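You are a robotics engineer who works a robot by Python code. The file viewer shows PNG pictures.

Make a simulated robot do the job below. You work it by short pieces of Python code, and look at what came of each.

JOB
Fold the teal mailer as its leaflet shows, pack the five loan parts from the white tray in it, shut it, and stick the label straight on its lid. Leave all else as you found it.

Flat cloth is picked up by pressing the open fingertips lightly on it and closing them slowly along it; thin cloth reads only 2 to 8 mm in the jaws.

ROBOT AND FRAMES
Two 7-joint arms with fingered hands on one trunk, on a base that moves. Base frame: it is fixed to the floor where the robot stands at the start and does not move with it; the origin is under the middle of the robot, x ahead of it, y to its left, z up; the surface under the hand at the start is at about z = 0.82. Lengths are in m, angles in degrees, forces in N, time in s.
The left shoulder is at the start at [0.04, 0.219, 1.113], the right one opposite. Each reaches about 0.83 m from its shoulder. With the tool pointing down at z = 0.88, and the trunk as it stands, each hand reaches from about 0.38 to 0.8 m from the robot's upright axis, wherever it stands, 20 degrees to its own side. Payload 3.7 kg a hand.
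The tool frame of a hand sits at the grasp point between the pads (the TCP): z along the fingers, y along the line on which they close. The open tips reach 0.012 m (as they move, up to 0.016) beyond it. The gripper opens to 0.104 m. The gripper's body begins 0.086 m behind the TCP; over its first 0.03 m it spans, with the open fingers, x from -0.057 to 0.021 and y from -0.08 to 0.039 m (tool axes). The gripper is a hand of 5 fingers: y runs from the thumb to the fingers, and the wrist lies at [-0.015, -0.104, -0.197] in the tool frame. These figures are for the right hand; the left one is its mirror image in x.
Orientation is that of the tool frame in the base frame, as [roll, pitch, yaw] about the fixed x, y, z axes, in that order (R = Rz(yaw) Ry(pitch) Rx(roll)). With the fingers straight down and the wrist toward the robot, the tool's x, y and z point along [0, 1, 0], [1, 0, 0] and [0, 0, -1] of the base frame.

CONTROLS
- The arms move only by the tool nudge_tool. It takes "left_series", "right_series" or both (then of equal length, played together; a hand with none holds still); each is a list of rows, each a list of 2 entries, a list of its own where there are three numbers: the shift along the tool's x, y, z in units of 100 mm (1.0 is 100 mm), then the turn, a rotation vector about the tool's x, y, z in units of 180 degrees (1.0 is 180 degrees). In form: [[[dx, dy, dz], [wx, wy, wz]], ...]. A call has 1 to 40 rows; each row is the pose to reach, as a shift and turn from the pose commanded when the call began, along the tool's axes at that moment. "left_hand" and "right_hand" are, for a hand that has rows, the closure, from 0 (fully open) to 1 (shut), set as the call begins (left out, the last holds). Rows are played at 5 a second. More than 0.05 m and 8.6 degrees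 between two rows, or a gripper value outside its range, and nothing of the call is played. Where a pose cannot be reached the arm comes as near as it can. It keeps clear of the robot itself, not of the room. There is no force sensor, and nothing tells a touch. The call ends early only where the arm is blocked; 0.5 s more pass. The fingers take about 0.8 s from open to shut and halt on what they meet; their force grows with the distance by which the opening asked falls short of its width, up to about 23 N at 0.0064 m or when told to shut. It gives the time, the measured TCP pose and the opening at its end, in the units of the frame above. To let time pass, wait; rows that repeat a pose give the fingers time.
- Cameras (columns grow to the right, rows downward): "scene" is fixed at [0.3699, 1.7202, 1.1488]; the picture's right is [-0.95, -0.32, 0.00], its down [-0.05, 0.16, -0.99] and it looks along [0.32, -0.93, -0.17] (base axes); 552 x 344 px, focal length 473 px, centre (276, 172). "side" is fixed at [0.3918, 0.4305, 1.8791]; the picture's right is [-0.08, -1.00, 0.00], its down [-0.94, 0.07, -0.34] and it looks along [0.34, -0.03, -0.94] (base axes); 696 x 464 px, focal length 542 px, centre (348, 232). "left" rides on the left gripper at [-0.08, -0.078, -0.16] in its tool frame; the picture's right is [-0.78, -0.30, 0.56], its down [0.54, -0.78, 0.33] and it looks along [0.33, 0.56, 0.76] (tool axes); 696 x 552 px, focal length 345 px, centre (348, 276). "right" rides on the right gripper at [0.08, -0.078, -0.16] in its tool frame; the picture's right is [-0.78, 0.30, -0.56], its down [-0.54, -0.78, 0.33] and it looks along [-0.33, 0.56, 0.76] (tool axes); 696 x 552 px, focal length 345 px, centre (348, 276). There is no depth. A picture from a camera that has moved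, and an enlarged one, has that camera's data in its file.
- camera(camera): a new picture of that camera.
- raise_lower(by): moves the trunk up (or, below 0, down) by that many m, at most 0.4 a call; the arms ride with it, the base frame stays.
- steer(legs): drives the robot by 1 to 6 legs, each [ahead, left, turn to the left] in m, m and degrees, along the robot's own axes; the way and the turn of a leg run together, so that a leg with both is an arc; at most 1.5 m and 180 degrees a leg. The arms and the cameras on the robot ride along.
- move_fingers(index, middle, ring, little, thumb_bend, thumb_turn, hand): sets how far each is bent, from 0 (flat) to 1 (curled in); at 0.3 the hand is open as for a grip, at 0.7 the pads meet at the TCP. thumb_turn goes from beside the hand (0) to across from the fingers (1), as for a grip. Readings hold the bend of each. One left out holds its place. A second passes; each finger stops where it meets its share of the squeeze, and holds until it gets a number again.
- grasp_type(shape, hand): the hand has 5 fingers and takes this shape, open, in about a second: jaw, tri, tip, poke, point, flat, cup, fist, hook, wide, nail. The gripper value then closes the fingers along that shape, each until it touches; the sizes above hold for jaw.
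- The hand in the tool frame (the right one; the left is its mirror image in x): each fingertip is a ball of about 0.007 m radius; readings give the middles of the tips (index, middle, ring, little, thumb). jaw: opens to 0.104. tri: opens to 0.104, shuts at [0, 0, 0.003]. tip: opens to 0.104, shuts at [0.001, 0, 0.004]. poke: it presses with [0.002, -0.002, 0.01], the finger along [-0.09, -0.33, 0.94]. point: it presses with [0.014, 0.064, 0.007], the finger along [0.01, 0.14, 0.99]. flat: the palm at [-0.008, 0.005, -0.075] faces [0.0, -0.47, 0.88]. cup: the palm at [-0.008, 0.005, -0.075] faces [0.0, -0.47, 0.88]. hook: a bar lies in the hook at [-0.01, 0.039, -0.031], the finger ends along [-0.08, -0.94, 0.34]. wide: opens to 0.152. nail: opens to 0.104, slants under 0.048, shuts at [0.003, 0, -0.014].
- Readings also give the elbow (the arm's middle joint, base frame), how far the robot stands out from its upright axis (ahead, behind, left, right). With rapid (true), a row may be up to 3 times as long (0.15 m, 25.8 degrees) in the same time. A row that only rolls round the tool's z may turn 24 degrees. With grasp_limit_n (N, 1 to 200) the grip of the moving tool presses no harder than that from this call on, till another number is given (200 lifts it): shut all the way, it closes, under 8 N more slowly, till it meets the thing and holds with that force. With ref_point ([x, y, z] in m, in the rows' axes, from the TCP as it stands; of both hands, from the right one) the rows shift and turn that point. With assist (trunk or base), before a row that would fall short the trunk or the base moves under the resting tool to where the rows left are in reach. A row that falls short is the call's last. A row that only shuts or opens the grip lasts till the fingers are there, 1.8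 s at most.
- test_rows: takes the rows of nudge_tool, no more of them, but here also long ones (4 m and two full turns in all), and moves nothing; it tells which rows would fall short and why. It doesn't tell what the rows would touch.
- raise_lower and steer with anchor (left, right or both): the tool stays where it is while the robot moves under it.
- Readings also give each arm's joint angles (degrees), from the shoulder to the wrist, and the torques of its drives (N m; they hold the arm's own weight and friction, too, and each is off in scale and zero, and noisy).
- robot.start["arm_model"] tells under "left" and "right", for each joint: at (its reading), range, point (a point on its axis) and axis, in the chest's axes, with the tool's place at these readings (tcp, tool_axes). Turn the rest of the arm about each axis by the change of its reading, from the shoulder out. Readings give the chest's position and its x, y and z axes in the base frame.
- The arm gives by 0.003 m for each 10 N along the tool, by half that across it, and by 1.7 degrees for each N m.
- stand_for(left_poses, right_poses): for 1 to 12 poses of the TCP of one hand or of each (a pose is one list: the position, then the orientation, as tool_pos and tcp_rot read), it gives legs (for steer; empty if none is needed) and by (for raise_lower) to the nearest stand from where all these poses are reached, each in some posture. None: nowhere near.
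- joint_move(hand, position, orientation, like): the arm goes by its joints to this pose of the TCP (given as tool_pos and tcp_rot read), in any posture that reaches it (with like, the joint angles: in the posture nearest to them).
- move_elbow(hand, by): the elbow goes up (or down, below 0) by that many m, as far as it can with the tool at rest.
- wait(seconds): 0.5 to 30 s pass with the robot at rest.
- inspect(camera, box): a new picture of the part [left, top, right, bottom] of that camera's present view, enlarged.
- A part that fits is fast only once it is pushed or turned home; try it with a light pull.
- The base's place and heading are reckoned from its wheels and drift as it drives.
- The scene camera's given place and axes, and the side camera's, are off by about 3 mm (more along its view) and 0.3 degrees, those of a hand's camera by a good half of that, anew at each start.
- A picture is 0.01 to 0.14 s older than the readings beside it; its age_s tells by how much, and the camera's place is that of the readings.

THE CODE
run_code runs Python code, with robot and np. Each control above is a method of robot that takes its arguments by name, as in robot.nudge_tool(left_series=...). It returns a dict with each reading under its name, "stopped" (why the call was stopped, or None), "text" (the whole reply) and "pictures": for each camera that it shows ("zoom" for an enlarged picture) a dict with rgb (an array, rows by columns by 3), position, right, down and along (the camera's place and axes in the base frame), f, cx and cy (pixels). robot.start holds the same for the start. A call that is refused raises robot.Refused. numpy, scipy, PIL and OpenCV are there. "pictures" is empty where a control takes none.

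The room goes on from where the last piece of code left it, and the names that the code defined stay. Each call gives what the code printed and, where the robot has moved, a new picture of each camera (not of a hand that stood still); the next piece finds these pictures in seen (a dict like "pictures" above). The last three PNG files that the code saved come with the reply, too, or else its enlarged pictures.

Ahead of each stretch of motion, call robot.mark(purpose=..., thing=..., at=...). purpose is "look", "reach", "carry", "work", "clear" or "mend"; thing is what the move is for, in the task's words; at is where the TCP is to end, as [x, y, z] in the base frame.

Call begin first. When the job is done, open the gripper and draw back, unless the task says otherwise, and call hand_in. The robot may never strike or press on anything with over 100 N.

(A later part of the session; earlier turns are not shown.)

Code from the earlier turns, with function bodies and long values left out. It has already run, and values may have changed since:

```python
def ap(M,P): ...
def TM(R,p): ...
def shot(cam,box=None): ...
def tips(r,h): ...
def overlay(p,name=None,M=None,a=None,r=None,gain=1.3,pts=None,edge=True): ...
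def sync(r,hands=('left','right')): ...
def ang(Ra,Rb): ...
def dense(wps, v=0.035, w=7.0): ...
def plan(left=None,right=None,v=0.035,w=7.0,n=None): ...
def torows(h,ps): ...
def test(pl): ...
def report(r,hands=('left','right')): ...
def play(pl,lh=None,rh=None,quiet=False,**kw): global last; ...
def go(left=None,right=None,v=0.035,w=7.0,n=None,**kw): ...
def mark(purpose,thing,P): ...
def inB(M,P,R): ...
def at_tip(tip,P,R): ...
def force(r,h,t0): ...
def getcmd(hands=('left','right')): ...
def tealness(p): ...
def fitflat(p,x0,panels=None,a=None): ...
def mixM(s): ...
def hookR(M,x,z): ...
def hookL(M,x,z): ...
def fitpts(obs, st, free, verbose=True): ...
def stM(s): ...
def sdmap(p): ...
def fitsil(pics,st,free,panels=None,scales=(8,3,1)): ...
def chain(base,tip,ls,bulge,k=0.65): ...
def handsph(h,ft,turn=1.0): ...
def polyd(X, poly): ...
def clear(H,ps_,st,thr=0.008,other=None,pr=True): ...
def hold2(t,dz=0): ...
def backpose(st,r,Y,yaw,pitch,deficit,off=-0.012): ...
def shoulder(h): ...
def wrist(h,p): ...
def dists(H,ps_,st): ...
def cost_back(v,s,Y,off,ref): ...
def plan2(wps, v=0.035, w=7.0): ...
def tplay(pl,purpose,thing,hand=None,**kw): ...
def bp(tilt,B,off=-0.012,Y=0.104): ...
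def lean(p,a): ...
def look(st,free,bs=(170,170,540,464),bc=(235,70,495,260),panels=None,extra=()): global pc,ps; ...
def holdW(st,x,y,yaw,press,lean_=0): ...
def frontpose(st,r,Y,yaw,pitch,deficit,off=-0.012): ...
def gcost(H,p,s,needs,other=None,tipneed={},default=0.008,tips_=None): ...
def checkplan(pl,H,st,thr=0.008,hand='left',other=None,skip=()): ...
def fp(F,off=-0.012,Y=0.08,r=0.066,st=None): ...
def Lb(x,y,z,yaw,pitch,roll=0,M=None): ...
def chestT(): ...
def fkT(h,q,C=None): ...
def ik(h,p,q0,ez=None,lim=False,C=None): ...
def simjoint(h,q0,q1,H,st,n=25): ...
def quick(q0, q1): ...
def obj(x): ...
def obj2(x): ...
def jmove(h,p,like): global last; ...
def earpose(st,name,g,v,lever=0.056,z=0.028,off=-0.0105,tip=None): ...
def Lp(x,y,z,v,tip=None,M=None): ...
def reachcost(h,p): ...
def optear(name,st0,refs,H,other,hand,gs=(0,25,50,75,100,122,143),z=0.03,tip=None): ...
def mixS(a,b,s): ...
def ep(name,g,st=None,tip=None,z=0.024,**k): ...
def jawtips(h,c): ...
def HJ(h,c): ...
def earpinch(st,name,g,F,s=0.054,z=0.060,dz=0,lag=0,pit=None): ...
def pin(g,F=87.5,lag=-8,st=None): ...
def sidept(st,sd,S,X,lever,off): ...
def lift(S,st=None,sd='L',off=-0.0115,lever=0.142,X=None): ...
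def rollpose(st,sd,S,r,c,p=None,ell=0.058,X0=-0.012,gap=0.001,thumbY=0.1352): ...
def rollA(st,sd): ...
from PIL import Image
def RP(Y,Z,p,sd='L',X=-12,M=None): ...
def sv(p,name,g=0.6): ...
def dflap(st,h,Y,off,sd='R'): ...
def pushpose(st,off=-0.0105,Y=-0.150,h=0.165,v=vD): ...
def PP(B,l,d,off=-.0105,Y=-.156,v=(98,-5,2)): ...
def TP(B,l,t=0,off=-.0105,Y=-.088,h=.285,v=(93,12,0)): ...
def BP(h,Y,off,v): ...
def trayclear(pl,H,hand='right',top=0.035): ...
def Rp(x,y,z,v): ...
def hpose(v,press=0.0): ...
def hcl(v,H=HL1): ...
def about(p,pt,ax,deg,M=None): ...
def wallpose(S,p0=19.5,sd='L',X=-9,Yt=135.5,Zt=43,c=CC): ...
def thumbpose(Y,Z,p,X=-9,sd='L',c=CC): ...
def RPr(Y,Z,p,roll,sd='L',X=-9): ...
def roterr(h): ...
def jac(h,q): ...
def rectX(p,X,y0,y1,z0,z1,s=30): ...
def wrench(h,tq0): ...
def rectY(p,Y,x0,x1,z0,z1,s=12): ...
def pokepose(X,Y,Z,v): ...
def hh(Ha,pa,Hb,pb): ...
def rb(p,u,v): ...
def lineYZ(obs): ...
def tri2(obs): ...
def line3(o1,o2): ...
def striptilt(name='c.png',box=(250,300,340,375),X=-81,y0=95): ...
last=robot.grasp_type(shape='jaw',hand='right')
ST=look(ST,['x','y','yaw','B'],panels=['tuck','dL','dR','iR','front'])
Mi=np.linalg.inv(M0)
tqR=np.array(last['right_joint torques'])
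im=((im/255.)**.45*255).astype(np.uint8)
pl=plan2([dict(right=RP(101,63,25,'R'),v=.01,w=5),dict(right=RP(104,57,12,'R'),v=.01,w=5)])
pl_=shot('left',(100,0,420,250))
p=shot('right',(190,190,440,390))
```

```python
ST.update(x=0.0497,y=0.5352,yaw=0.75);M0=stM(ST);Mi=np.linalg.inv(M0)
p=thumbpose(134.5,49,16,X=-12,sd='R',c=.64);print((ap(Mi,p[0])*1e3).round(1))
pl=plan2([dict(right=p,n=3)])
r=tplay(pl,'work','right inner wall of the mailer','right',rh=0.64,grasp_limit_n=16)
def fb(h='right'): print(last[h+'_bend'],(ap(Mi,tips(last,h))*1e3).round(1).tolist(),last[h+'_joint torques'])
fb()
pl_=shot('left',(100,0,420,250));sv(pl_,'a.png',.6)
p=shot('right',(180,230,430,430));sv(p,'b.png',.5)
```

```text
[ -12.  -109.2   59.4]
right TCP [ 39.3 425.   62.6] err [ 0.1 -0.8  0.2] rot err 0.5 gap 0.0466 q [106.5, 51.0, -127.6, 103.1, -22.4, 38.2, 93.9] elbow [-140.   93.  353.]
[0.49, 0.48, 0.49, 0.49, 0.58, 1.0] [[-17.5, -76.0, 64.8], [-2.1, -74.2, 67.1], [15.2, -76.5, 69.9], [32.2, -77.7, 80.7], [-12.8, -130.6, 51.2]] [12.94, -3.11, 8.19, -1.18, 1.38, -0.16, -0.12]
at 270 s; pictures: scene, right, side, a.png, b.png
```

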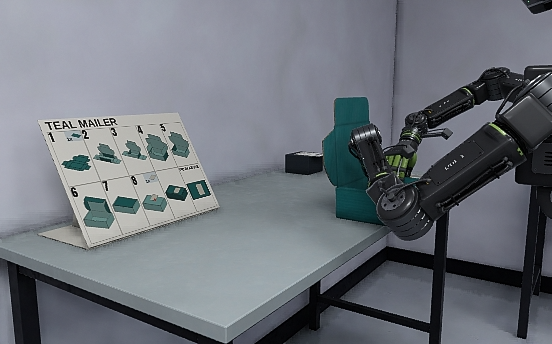

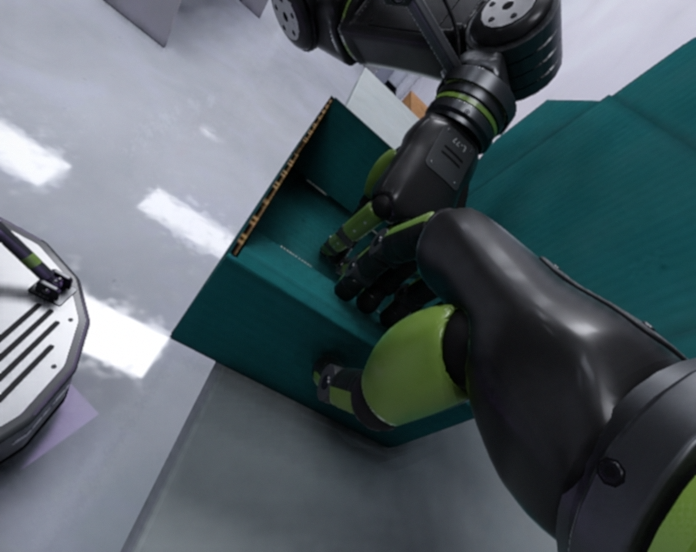

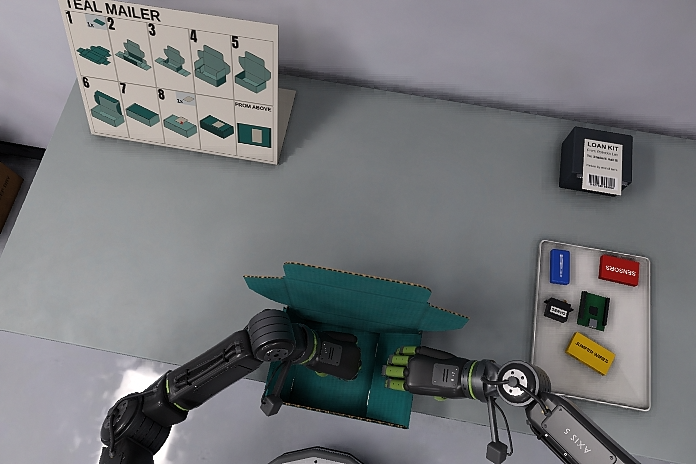

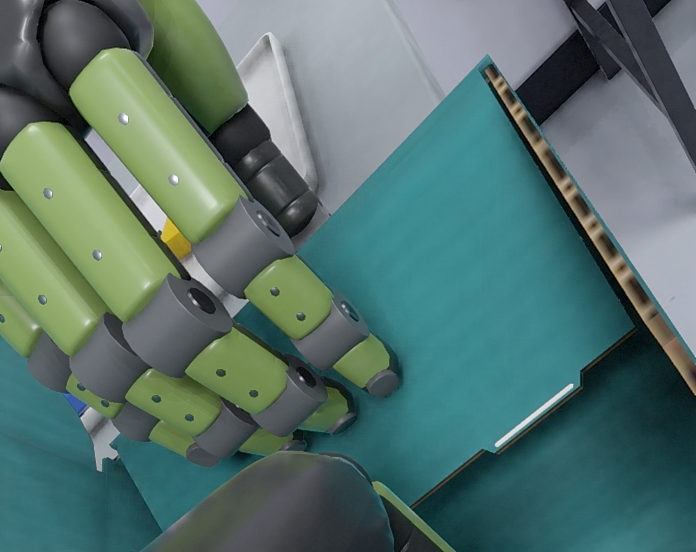

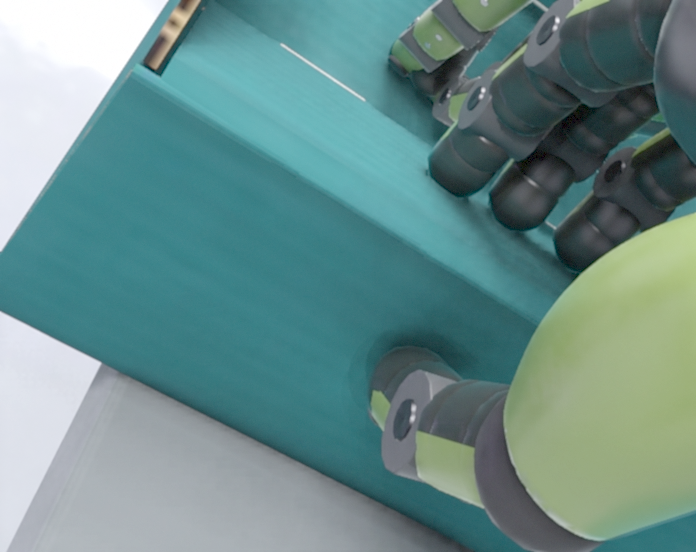

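```python
s=look(dict(ST,SR=90,rR=120),['x','y','yaw','B'],panels=['tuck','dL','dR','front'])
ps=shot('side',(330,290,500,440));overlay(ps,'c.png',stM(s),s,last)
report(last)
```

```text
{'x': 0.0494, 'y': 0.5427, 'yaw': 0.1, 'B': 85.9} inliers 107
left TCP [ 45.3 551.8  12.3] err [1.9 0.3 2.3] rot err 0.1 gap 0.0 q [44.2, 20.1, -44.5, 100.3, 68.8, -85.3, -32.8] elbow [-117.  862.   93.]
right TCP [ 39.3 425.   62.6] err [ 0.1 -0.8  0.2] rot err 0.5 gap 0.0466 q [106.5, 51.0, -127.6, 103.1, -22.4, 38.2, 93.9] elbow [-140.   93.  353.]
at 270 s; pictures: a.png, b.png, c.png
```

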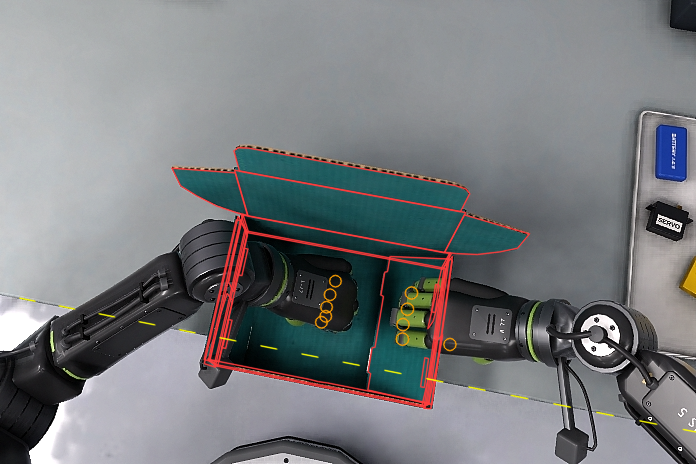

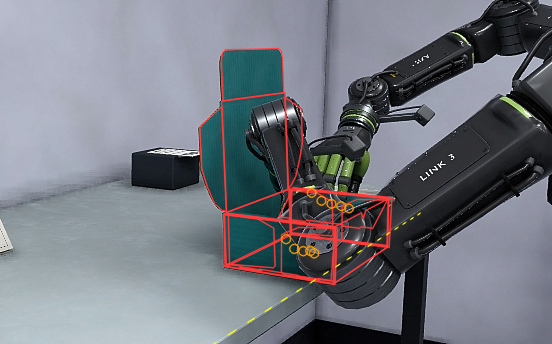

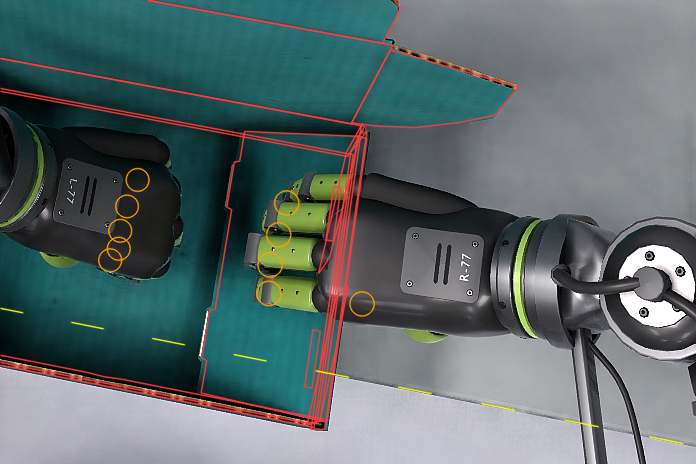

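```python
ST.update(x=0.0494,y=0.5415,yaw=0.2,B=85.5,SR=90,rR=120);M0=stM(ST);Mi=np.linalg.inv(M0)
p=thumbpose(135,38,9,X=-12,sd='R',c=.60);print((ap(Mi,p[0])*1e3).round(1))
pl=plan2([dict(right=p,n=3)])
r=tplay(pl,'work','right inner wall of the mailer','right',quiet=True);fb()
p=thumbpose(135,29,5,X=-12,sd='R',c=.74);print((ap(Mi,p[0])*1e3).round(1))
pl=plan2([dict(right=p,n=2)])
r=tplay(pl,'work','right inner wall of the mailer','right',rh=.74,grasp_limit_n=12);fb()
pl_=shot('left',(100,0,420,250));sv(pl_,'a.png',.6)
p=shot('right',(180,200,430,400));sv(p,'b.png',.5)
ps=shot('side',(330,290,500,440));overlay(ps,'c.png',M0,dict(ST,rR=160),last)
```

```text
[ -12.  -106.5   45.5]
[0.52, 0.52, 0.54, 0.55, 0.6, 1.0] [[-15.4, -80.2, 47.5], [1.3, -79.6, 48.8], [18.9, -83.7, 51.5], [33.6, -83.0, 63.8], [-9.3, -130.4, 41.1]] [10.47, -4.52, 6.0, -0.71, 0.95, -0.62, -0.08]
[ -12.  -113.5   33.9]
right TCP [ 39.8 425.1  39.9] err [ 2.  -2.8  3. ] rot err 0.3 gap 0.034 q [110.3, 45.0, -131.0, 104.8, -36.0, 35.0, 109.6] elbow [-123.  114.  366.]
[0.56, 0.54, 0.57, 0.55, 0.63, 1.0] [[-16.6, -90.6, 36.7], [0.6, -87.9, 36.6], [17.2, -92.0, 39.1], [32.8, -89.0, 51.6], [-10.7, -128.6, 34.2]] [9.82, -2.84, 5.79, -1.59, 0.65, -0.56, -0.14]
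at 273 s; pictures: scene, right, side, a.png, b.png, c.png
```

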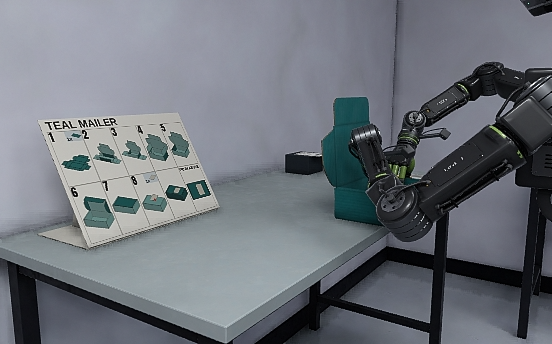

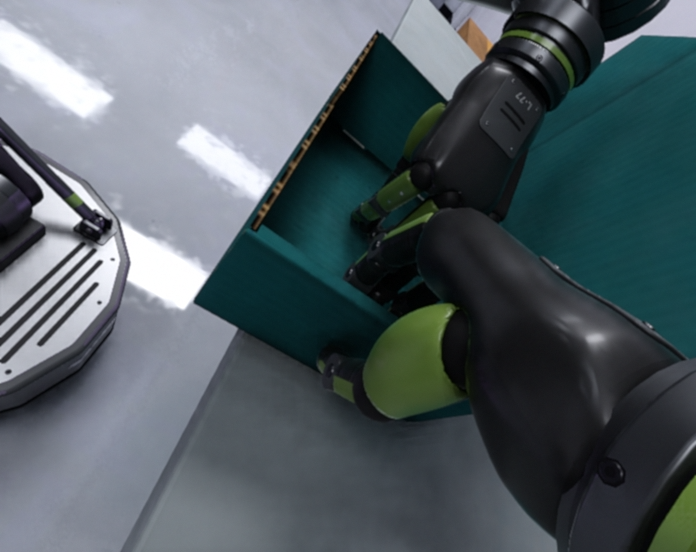

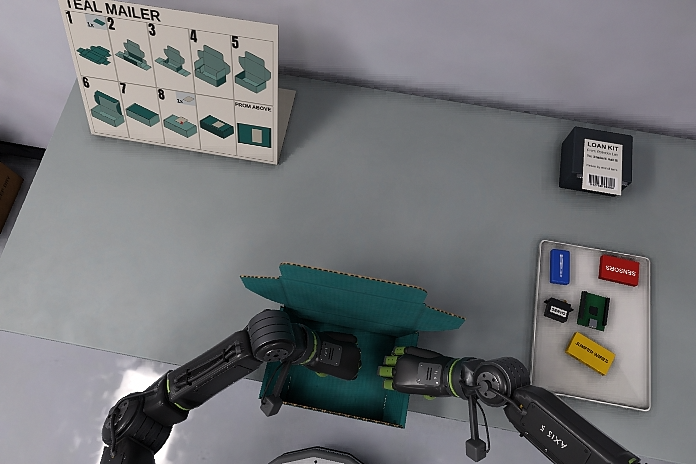

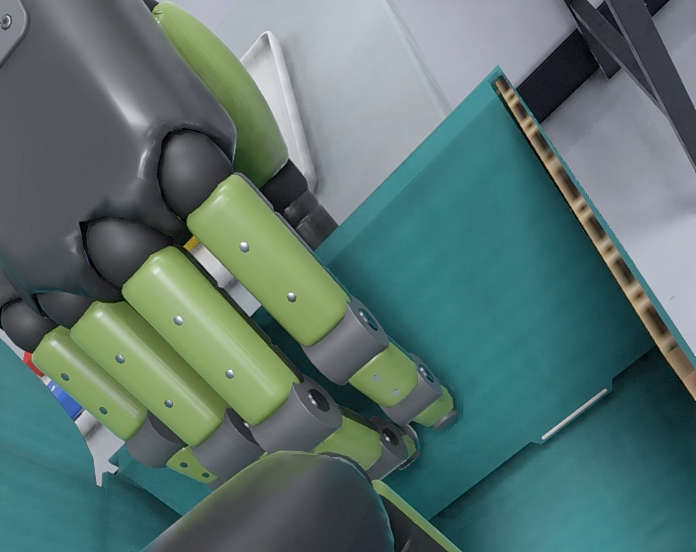

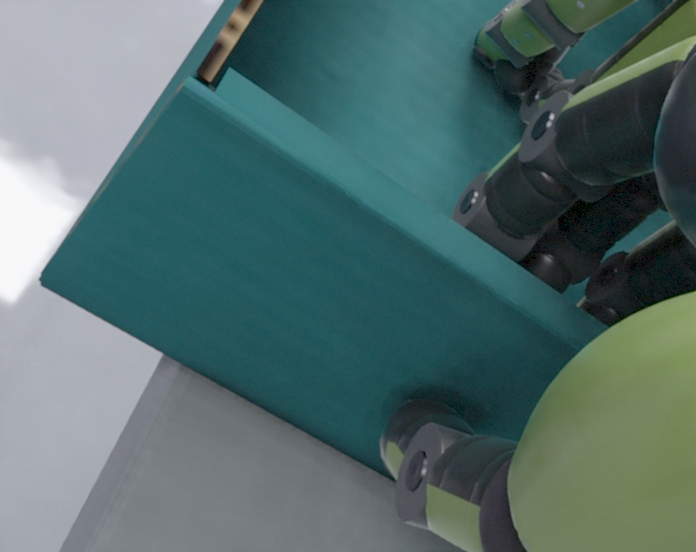

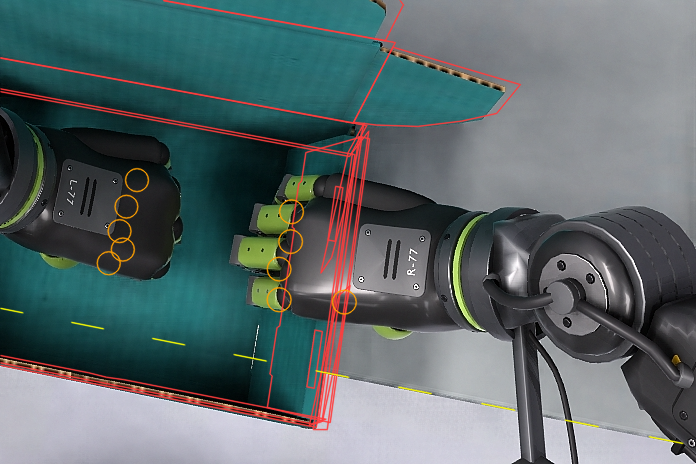

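```python
s=look(dict(ST,SR=90,rR=155),['x','y','yaw','B'],panels=['tuck','dL','dR','front'])
ps=shot('side',(330,290,500,440));overlay(ps,'c.png',stM(s),s,last)
print((ap(np.linalg.inv(stM(s)),tips(last,'right'))*1e3).round(1))
```

```text
{'x': 0.0502, 'y': 0.5486, 'yaw': -0.1, 'B': 86.5} inliers 105
[[ -16.9  -97.8   36.7]
 [   0.2  -95.    36.6]
 [  16.8  -99.    39.1]
 [  32.4  -96.    51.6]
 [ -10.9 -135.8   34.2]]
at 273 s; pictures: a.png, b.png, c.png
```

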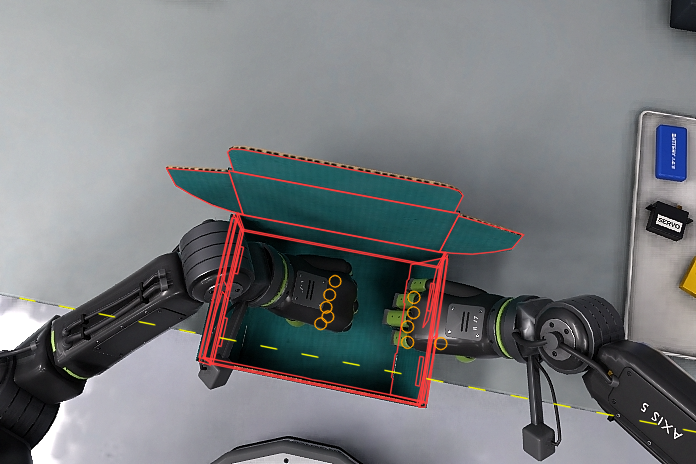

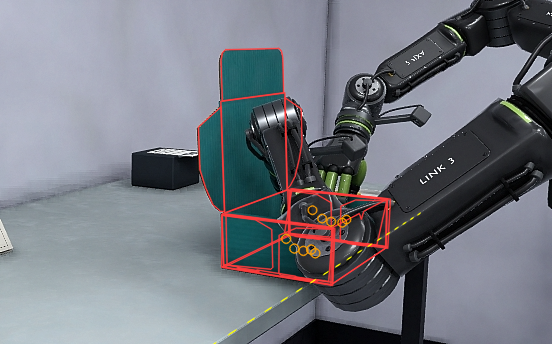

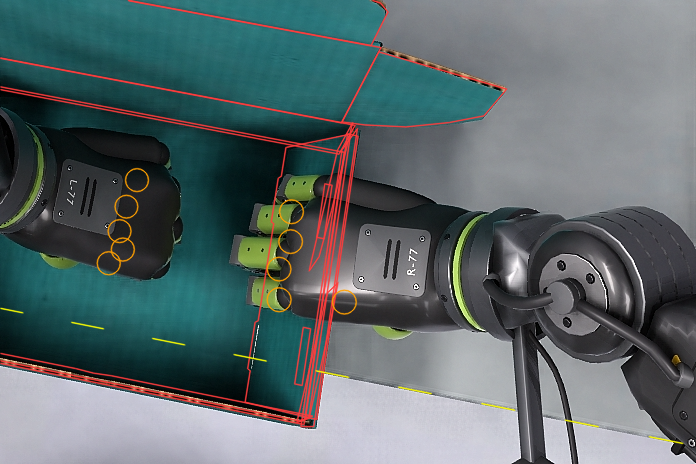

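```python
ST.update(x=0.0502,y=0.548,yaw=-0.1,B=86.5,SR=90,rR=155);M0=stM(ST);Mi=np.linalg.inv(M0)
pl=plan2([dict(right=RP(121,22,1,'R'),n=2)])
r=tplay(pl,'work','right inner wall of the mailer','right',rh=.88,grasp_limit_n=18);fb()
pl=plan2([dict(right=RP(121.5,15,0,'R'),n=2)])
r=tplay(pl,'work','right inner wall of the mailer','right',rh=1.0,grasp_limit_n=200);fb()
pl_=shot('left',(230,10,420,200));sv(pl_,'a.png',.6)
p=shot('right',(200,150,400,320));sv(p,'b.png',.5)
ps=shot('side',(330,290,500,440));overlay(ps,'c.png',M0,dict(ST,rR=180),last)
```

```text
right TCP [ 40.1 424.9  36.3] err [ 2.1 -2.1 11.3] rot err 1.1 gap 0.0305 q [110.3, 43.3, -131.2, 105.2, -41.6, 34.3, 115.3] elbow [-115.  124.  371.]
[0.59, 0.58, 0.59, 0.57, 0.64, 1.0] [[-16.1, -99.4, 31.4], [0.5, -99.0, 32.3], [18.3, -99.4, 35.6], [32.7, -97.6, 46.5], [-9.7, -133.6, 32.5]] [3.64, -3.45, 0.87, -1.58, -0.34, -0.46, -0.35]
right TCP [ 39.5 426.3  33.8] err [ 1.6 -0.2 15.8] rot err 1.2 gap 0.0299 q [108.7, 43.5, -129.3, 105.0, -45.2, 35.0, 118.3] elbow [-116.  120.  369.]
[0.58, 0.58, 0.58, 0.57, 0.64, 1.0] [[-16.7, -98.3, 28.0], [0.6, -97.2, 27.8], [17.5, -98.8, 31.9], [32.2, -96.1, 43.6], [-10.3, -132.2, 30.1]] [1.53, -3.74, -2.56, -1.08, -1.04, -0.2, -0.28]
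at 274 s; pictures: scene, right, side, a.png, b.png, c.png
```

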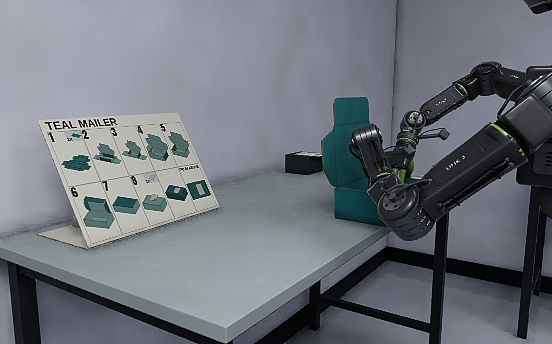

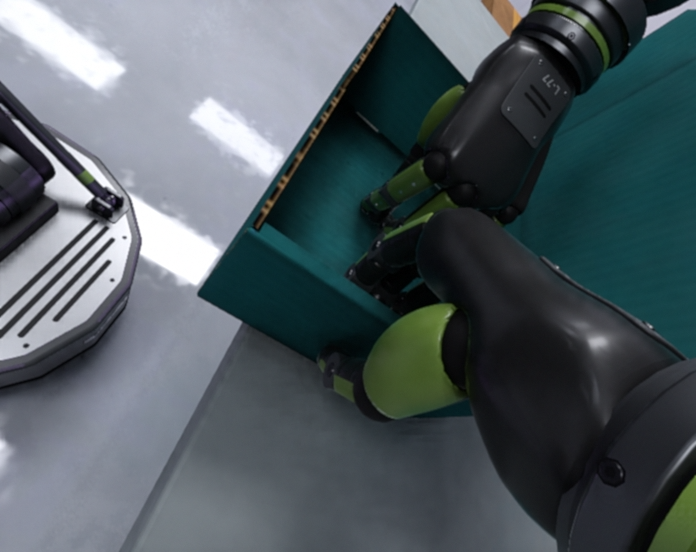

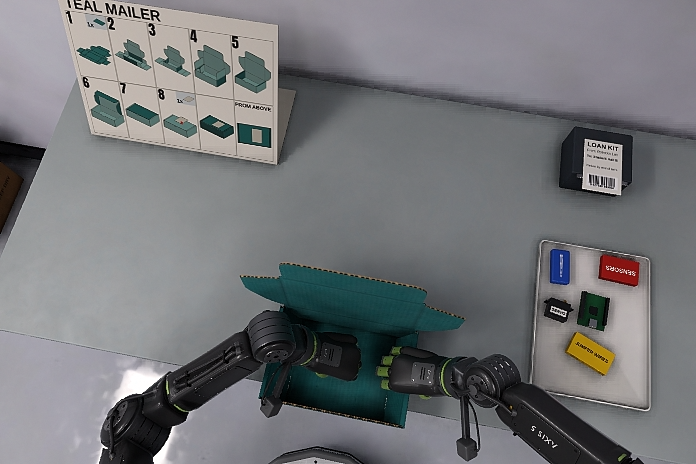

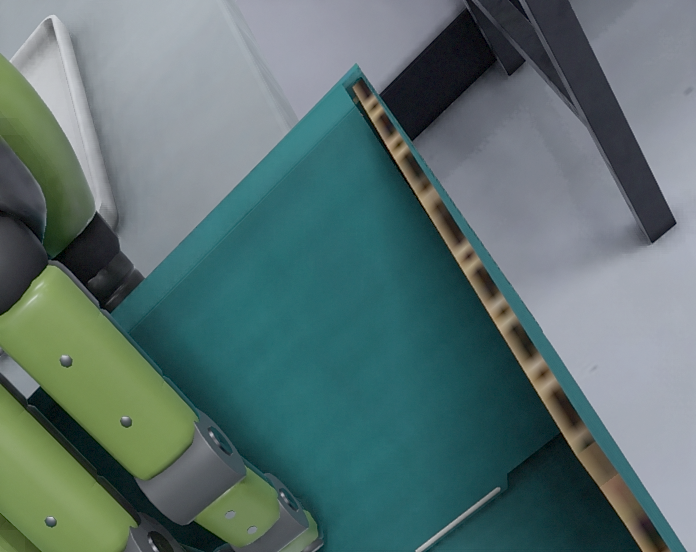

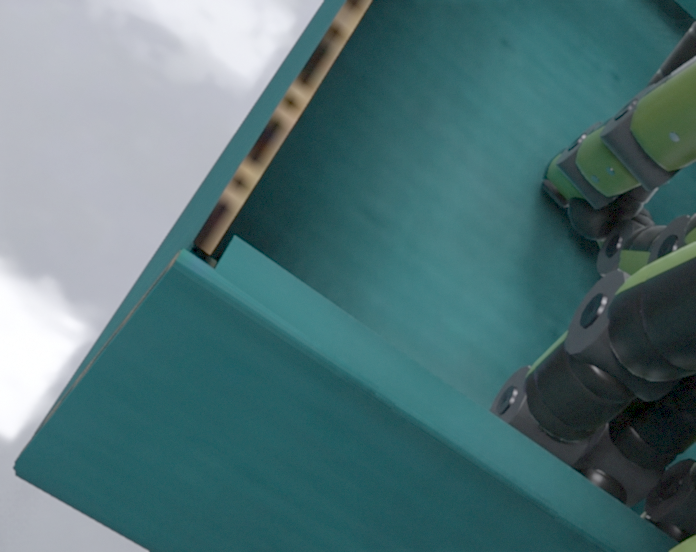

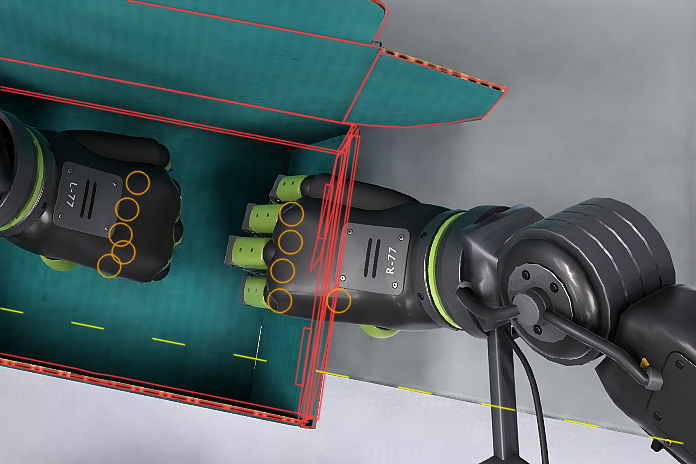

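```python
ps=shot('side',(390,320,440,360));sv(ps,'a.png',.5)
pl_=shot('left',(120,150,260,260));sv(pl_,'b.png',.45)
pc=shot('scene',(340,170,410,230));sv(pc,'c.png',.5)
report(last)
```

```text
left TCP [ 43.5 551.4  12.7] err [ 0.1 -0.   2.7] rot err 0.3 gap 0.0 q [44.3, 20.0, -44.5, 100.1, 68.7, -85.2, -32.9] elbow [-116.  862.   92.]
right TCP [ 39.5 426.3  33.8] err [ 1.6 -0.2 15.8] rot err 1.2 gap 0.0299 q [108.7, 43.5, -129.3, 105.0, -45.2, 35.0, 118.3] elbow [-116.  120.  369.]
at 274 s; pictures: a.png, b.png, c.png
```

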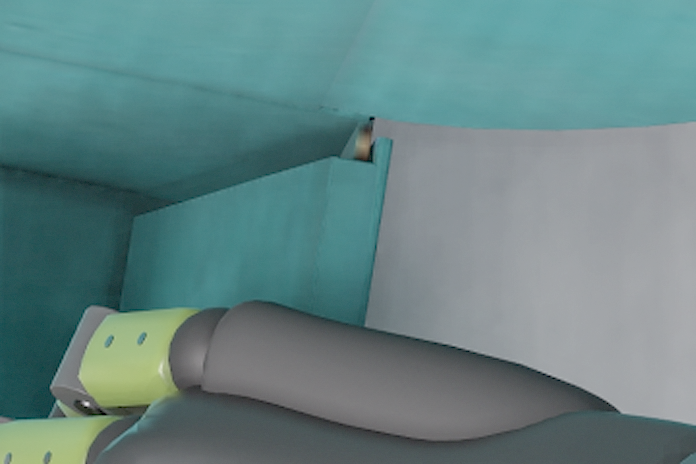

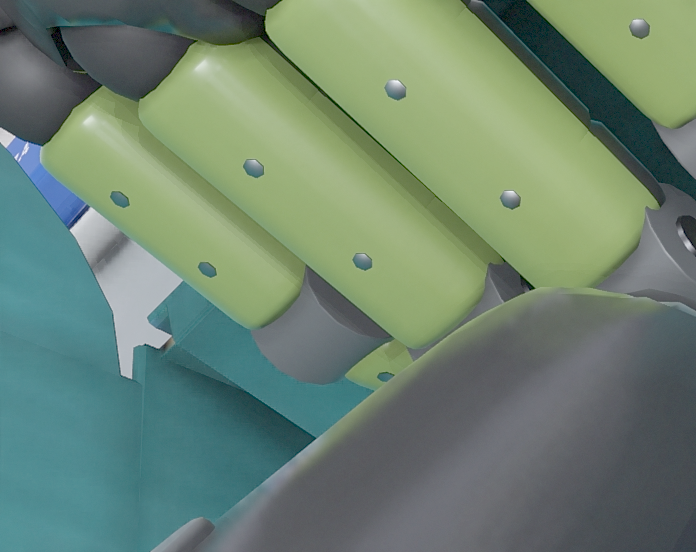

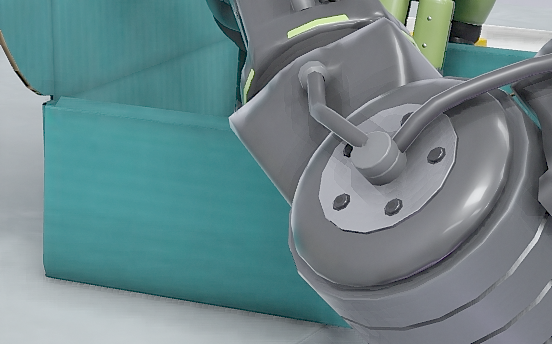

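```python
ps=shot('side',(380,360,440,430));sv(ps,'a.png',.45)
pl_=shot('left',(320,110,400,190));sv(pl_,'b.png',.45)
pl2=shot('left',(300,15,350,65));sv(pl2,'c.png',.5)
```

```text
at 274 s; pictures: a.png, b.png, c.png
```

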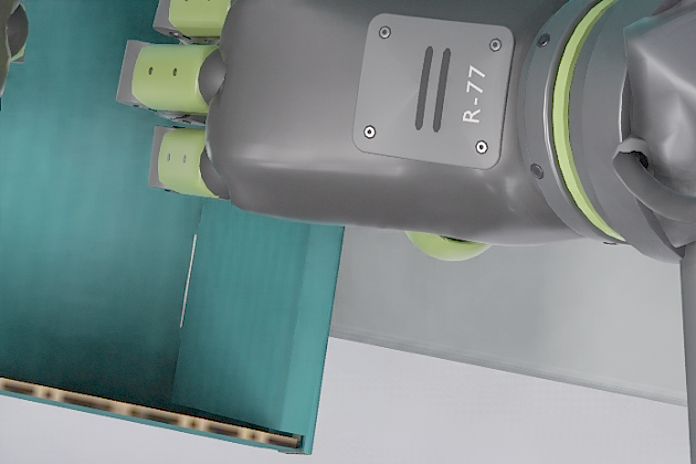

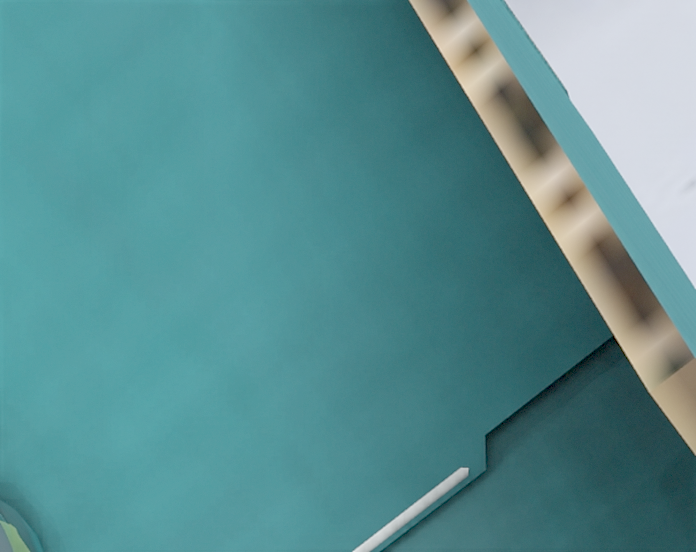

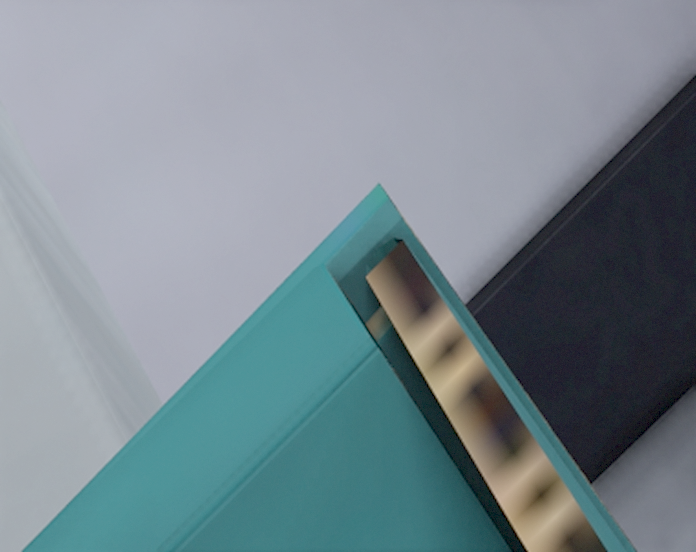

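```python
pl=plan2([dict(right=RP(121.5,34,0,'R',X=-11),n=3)])
r=tplay(pl,'work','right inner wall of the mailer','right');fb()
pl_=shot('left',(230,10,420,200));sv(pl_,'a.png',.6)
p=shot('right',(200,150,400,320));sv(p,'b.png',.5)
ps=shot('side',(330,290,500,440));overlay(ps,'c.png',M0,dict(ST,rR=180),last)
```

```text
right TCP [ 39.8 424.1  37.4] err [ 0.8 -2.4  0.4] rot err 0.2 gap 0.0267 q [109.7, 43.2, -129.6, 105.1, -45.1, 36.0, 119.2] elbow [-115.  122.  371.]
[0.58, 0.57, 0.58, 0.57, 0.65, 1.0] [[-16.4, -100.5, 31.4], [1.5, -98.5, 30.7], [17.8, -101.0, 34.9], [32.7, -98.2, 46.3], [-9.8, -133.3, 32.2]] [13.64, -2.68, 7.84, -2.37, 1.0, -0.8, -0.06]
at 275 s; pictures: scene, right, side, a.png, b.png, c.png
```

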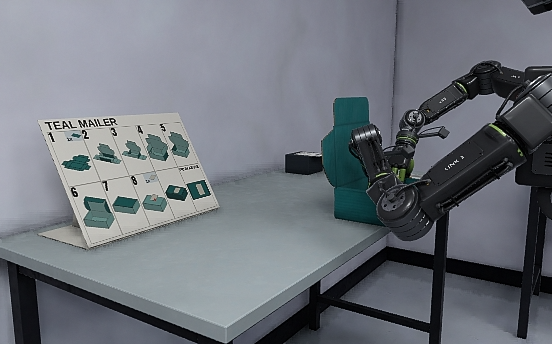

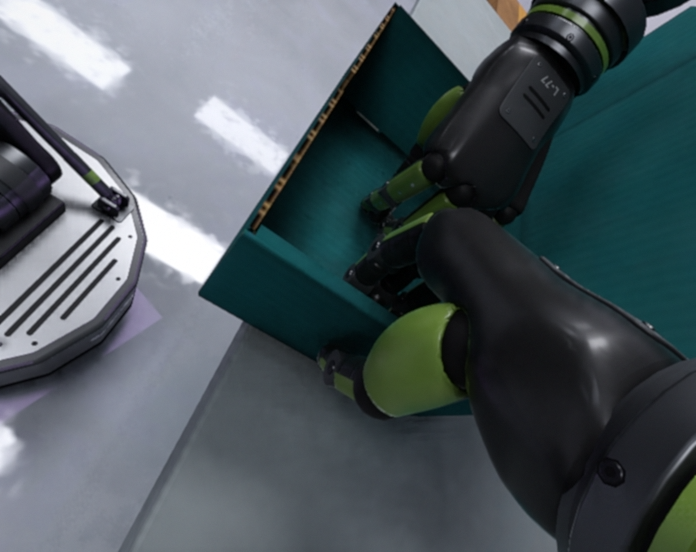

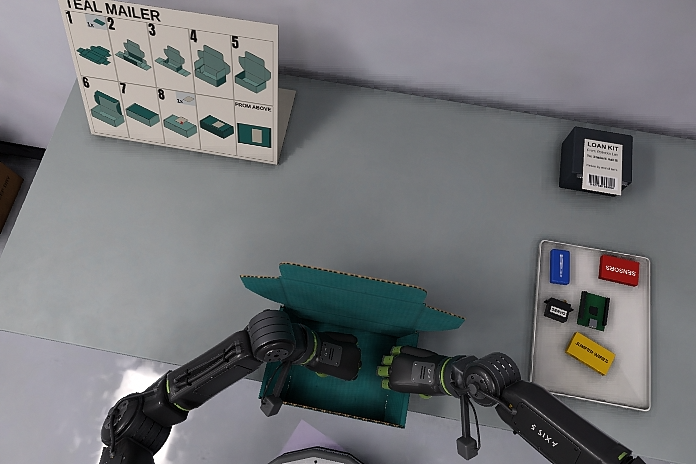

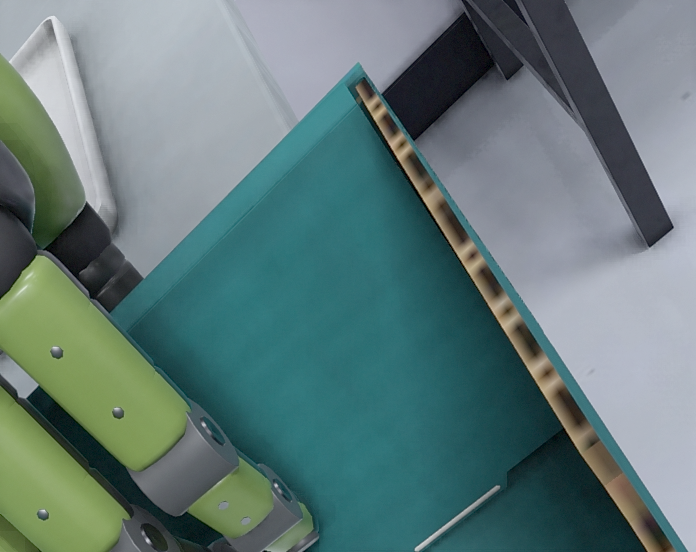

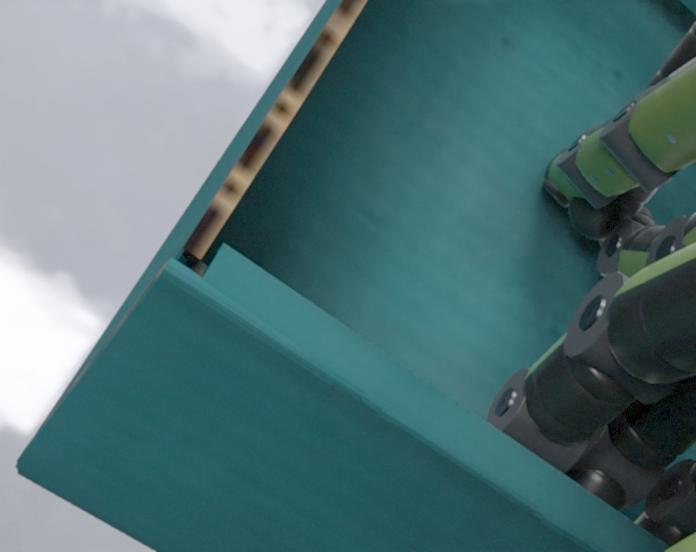

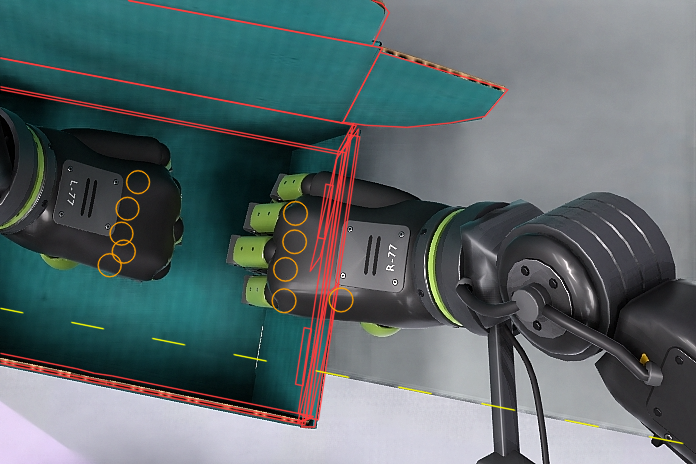

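```python
pl=plan2([dict(right=RP(123.5,36.5,9,'R',X=-11),n=3)])
r=tplay(pl,'work','right inner wall of the mailer','right');fb()
pl_=shot('left',(230,10,420,200));sv(pl_,'a.png',.6)
p=shot('right',(200,150,400,320));sv(p,'b.png',.5)
ps=shot('side',(330,290,500,440));overlay(ps,'c.png',M0,dict(ST,rR=180),last)
```

```text
right TCP [ 39.8 425.3  36.3] err [ 0.8  0.8 -3.2] rot err 0.4 gap 0.0269 q [102.6, 49.6, -122.9, 103.9, -39.4, 37.5, 108.9] elbow [-128.   98.  338.]
[0.58, 0.58, 0.58, 0.57, 0.65, 1.0] [[-16.6, -99.1, 33.8], [0.6, -98.2, 34.4], [17.6, -99.9, 37.2], [32.5, -98.7, 48.9], [-11.5, -132.0, 30.6]] [14.21, -1.55, 9.55, -1.27, 1.57, -0.67, -0.07]
at 276 s; pictures: scene, right, side, a.png, b.png, c.png
```

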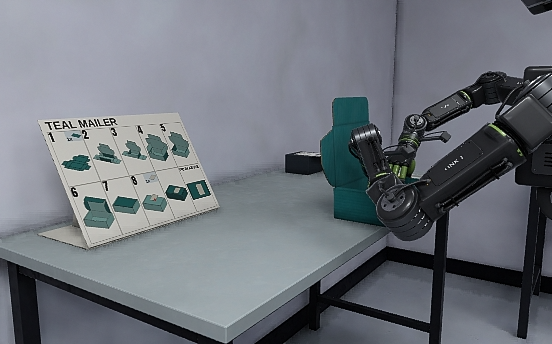

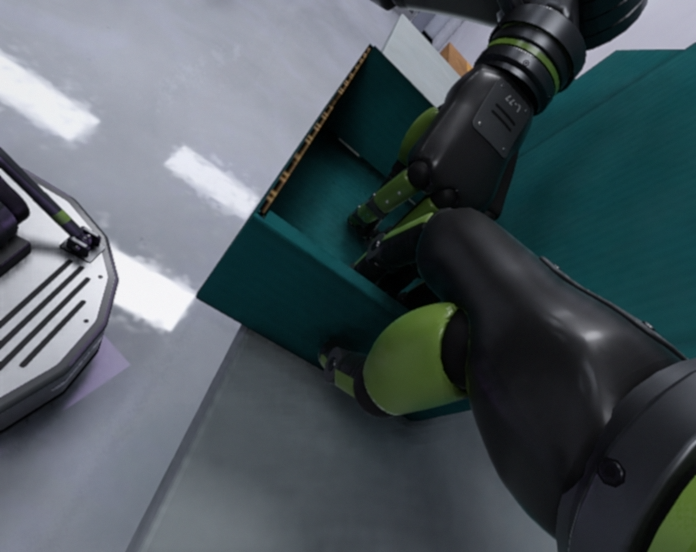

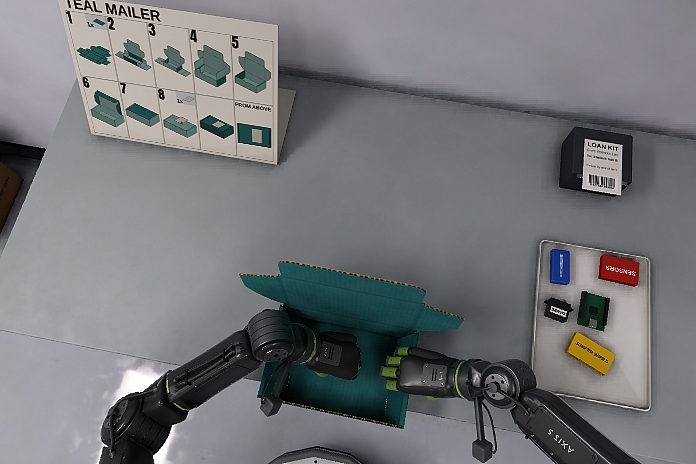

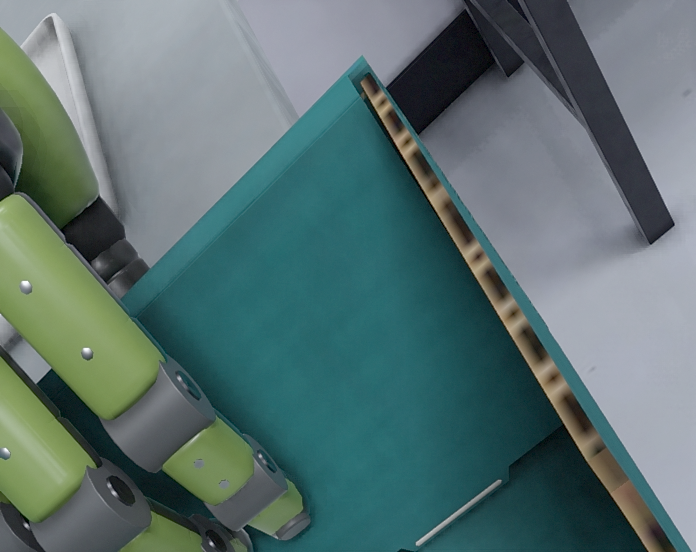

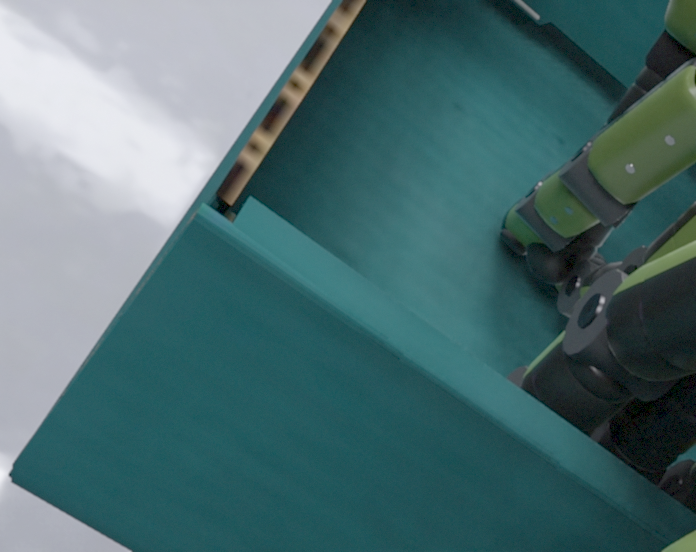

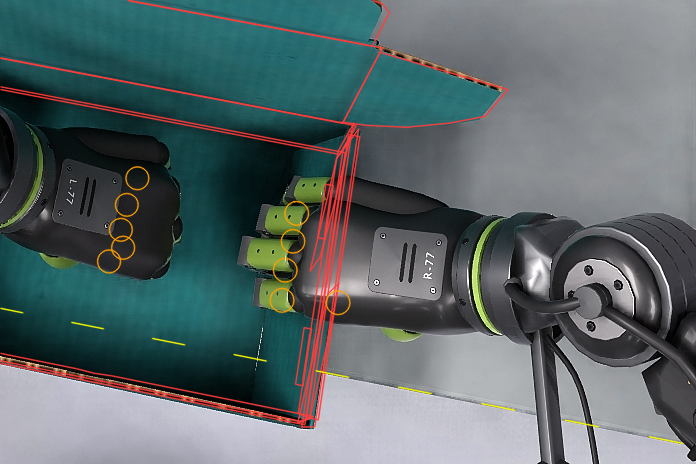

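```python
ST.update(y=0.549);M0=stM(ST);Mi=np.linalg.inv(M0)
pl=plan2([dict(right=RP(112,28,3,'R',X=-11),n=1),dict(right=RP(109.5,20,0,'R',X=-11),n=2)])
r=tplay(pl,'work','right inner wall of the mailer','right',rh=.68,grasp_limit_n=8);fb()
pl_=shot('left',(230,10,420,200));sv(pl_,'a.png',.6)
p=shot('right',(200,150,400,320));sv(p,'b.png',.5)
ps=shot('side',(330,290,500,440));overlay(ps,'c.png',M0,dict(ST,rR=156),last)
```

```text
right TCP [ 40.5 438.4  25.6] err [ 1.4 -1.2  2.6] rot err 0.1 gap 0.0338 q [108.1, 40.4, -130.0, 104.5, -45.5, 33.3, 120.1] elbow [-104.  133.  365.]
[0.55, 0.56, 0.57, 0.57, 0.62, 1.0] [[-16.0, -83.4, 19.3], [1.6, -84.4, 20.9], [18.0, -85.5, 22.9], [33.6, -84.4, 35.4], [-9.7, -127.4, 20.4]] [12.25, -2.23, 6.93, -1.37, 0.88, -0.85, -0.12]
at 278 s; pictures: scene, right, side, a.png, b.png, c.png
```

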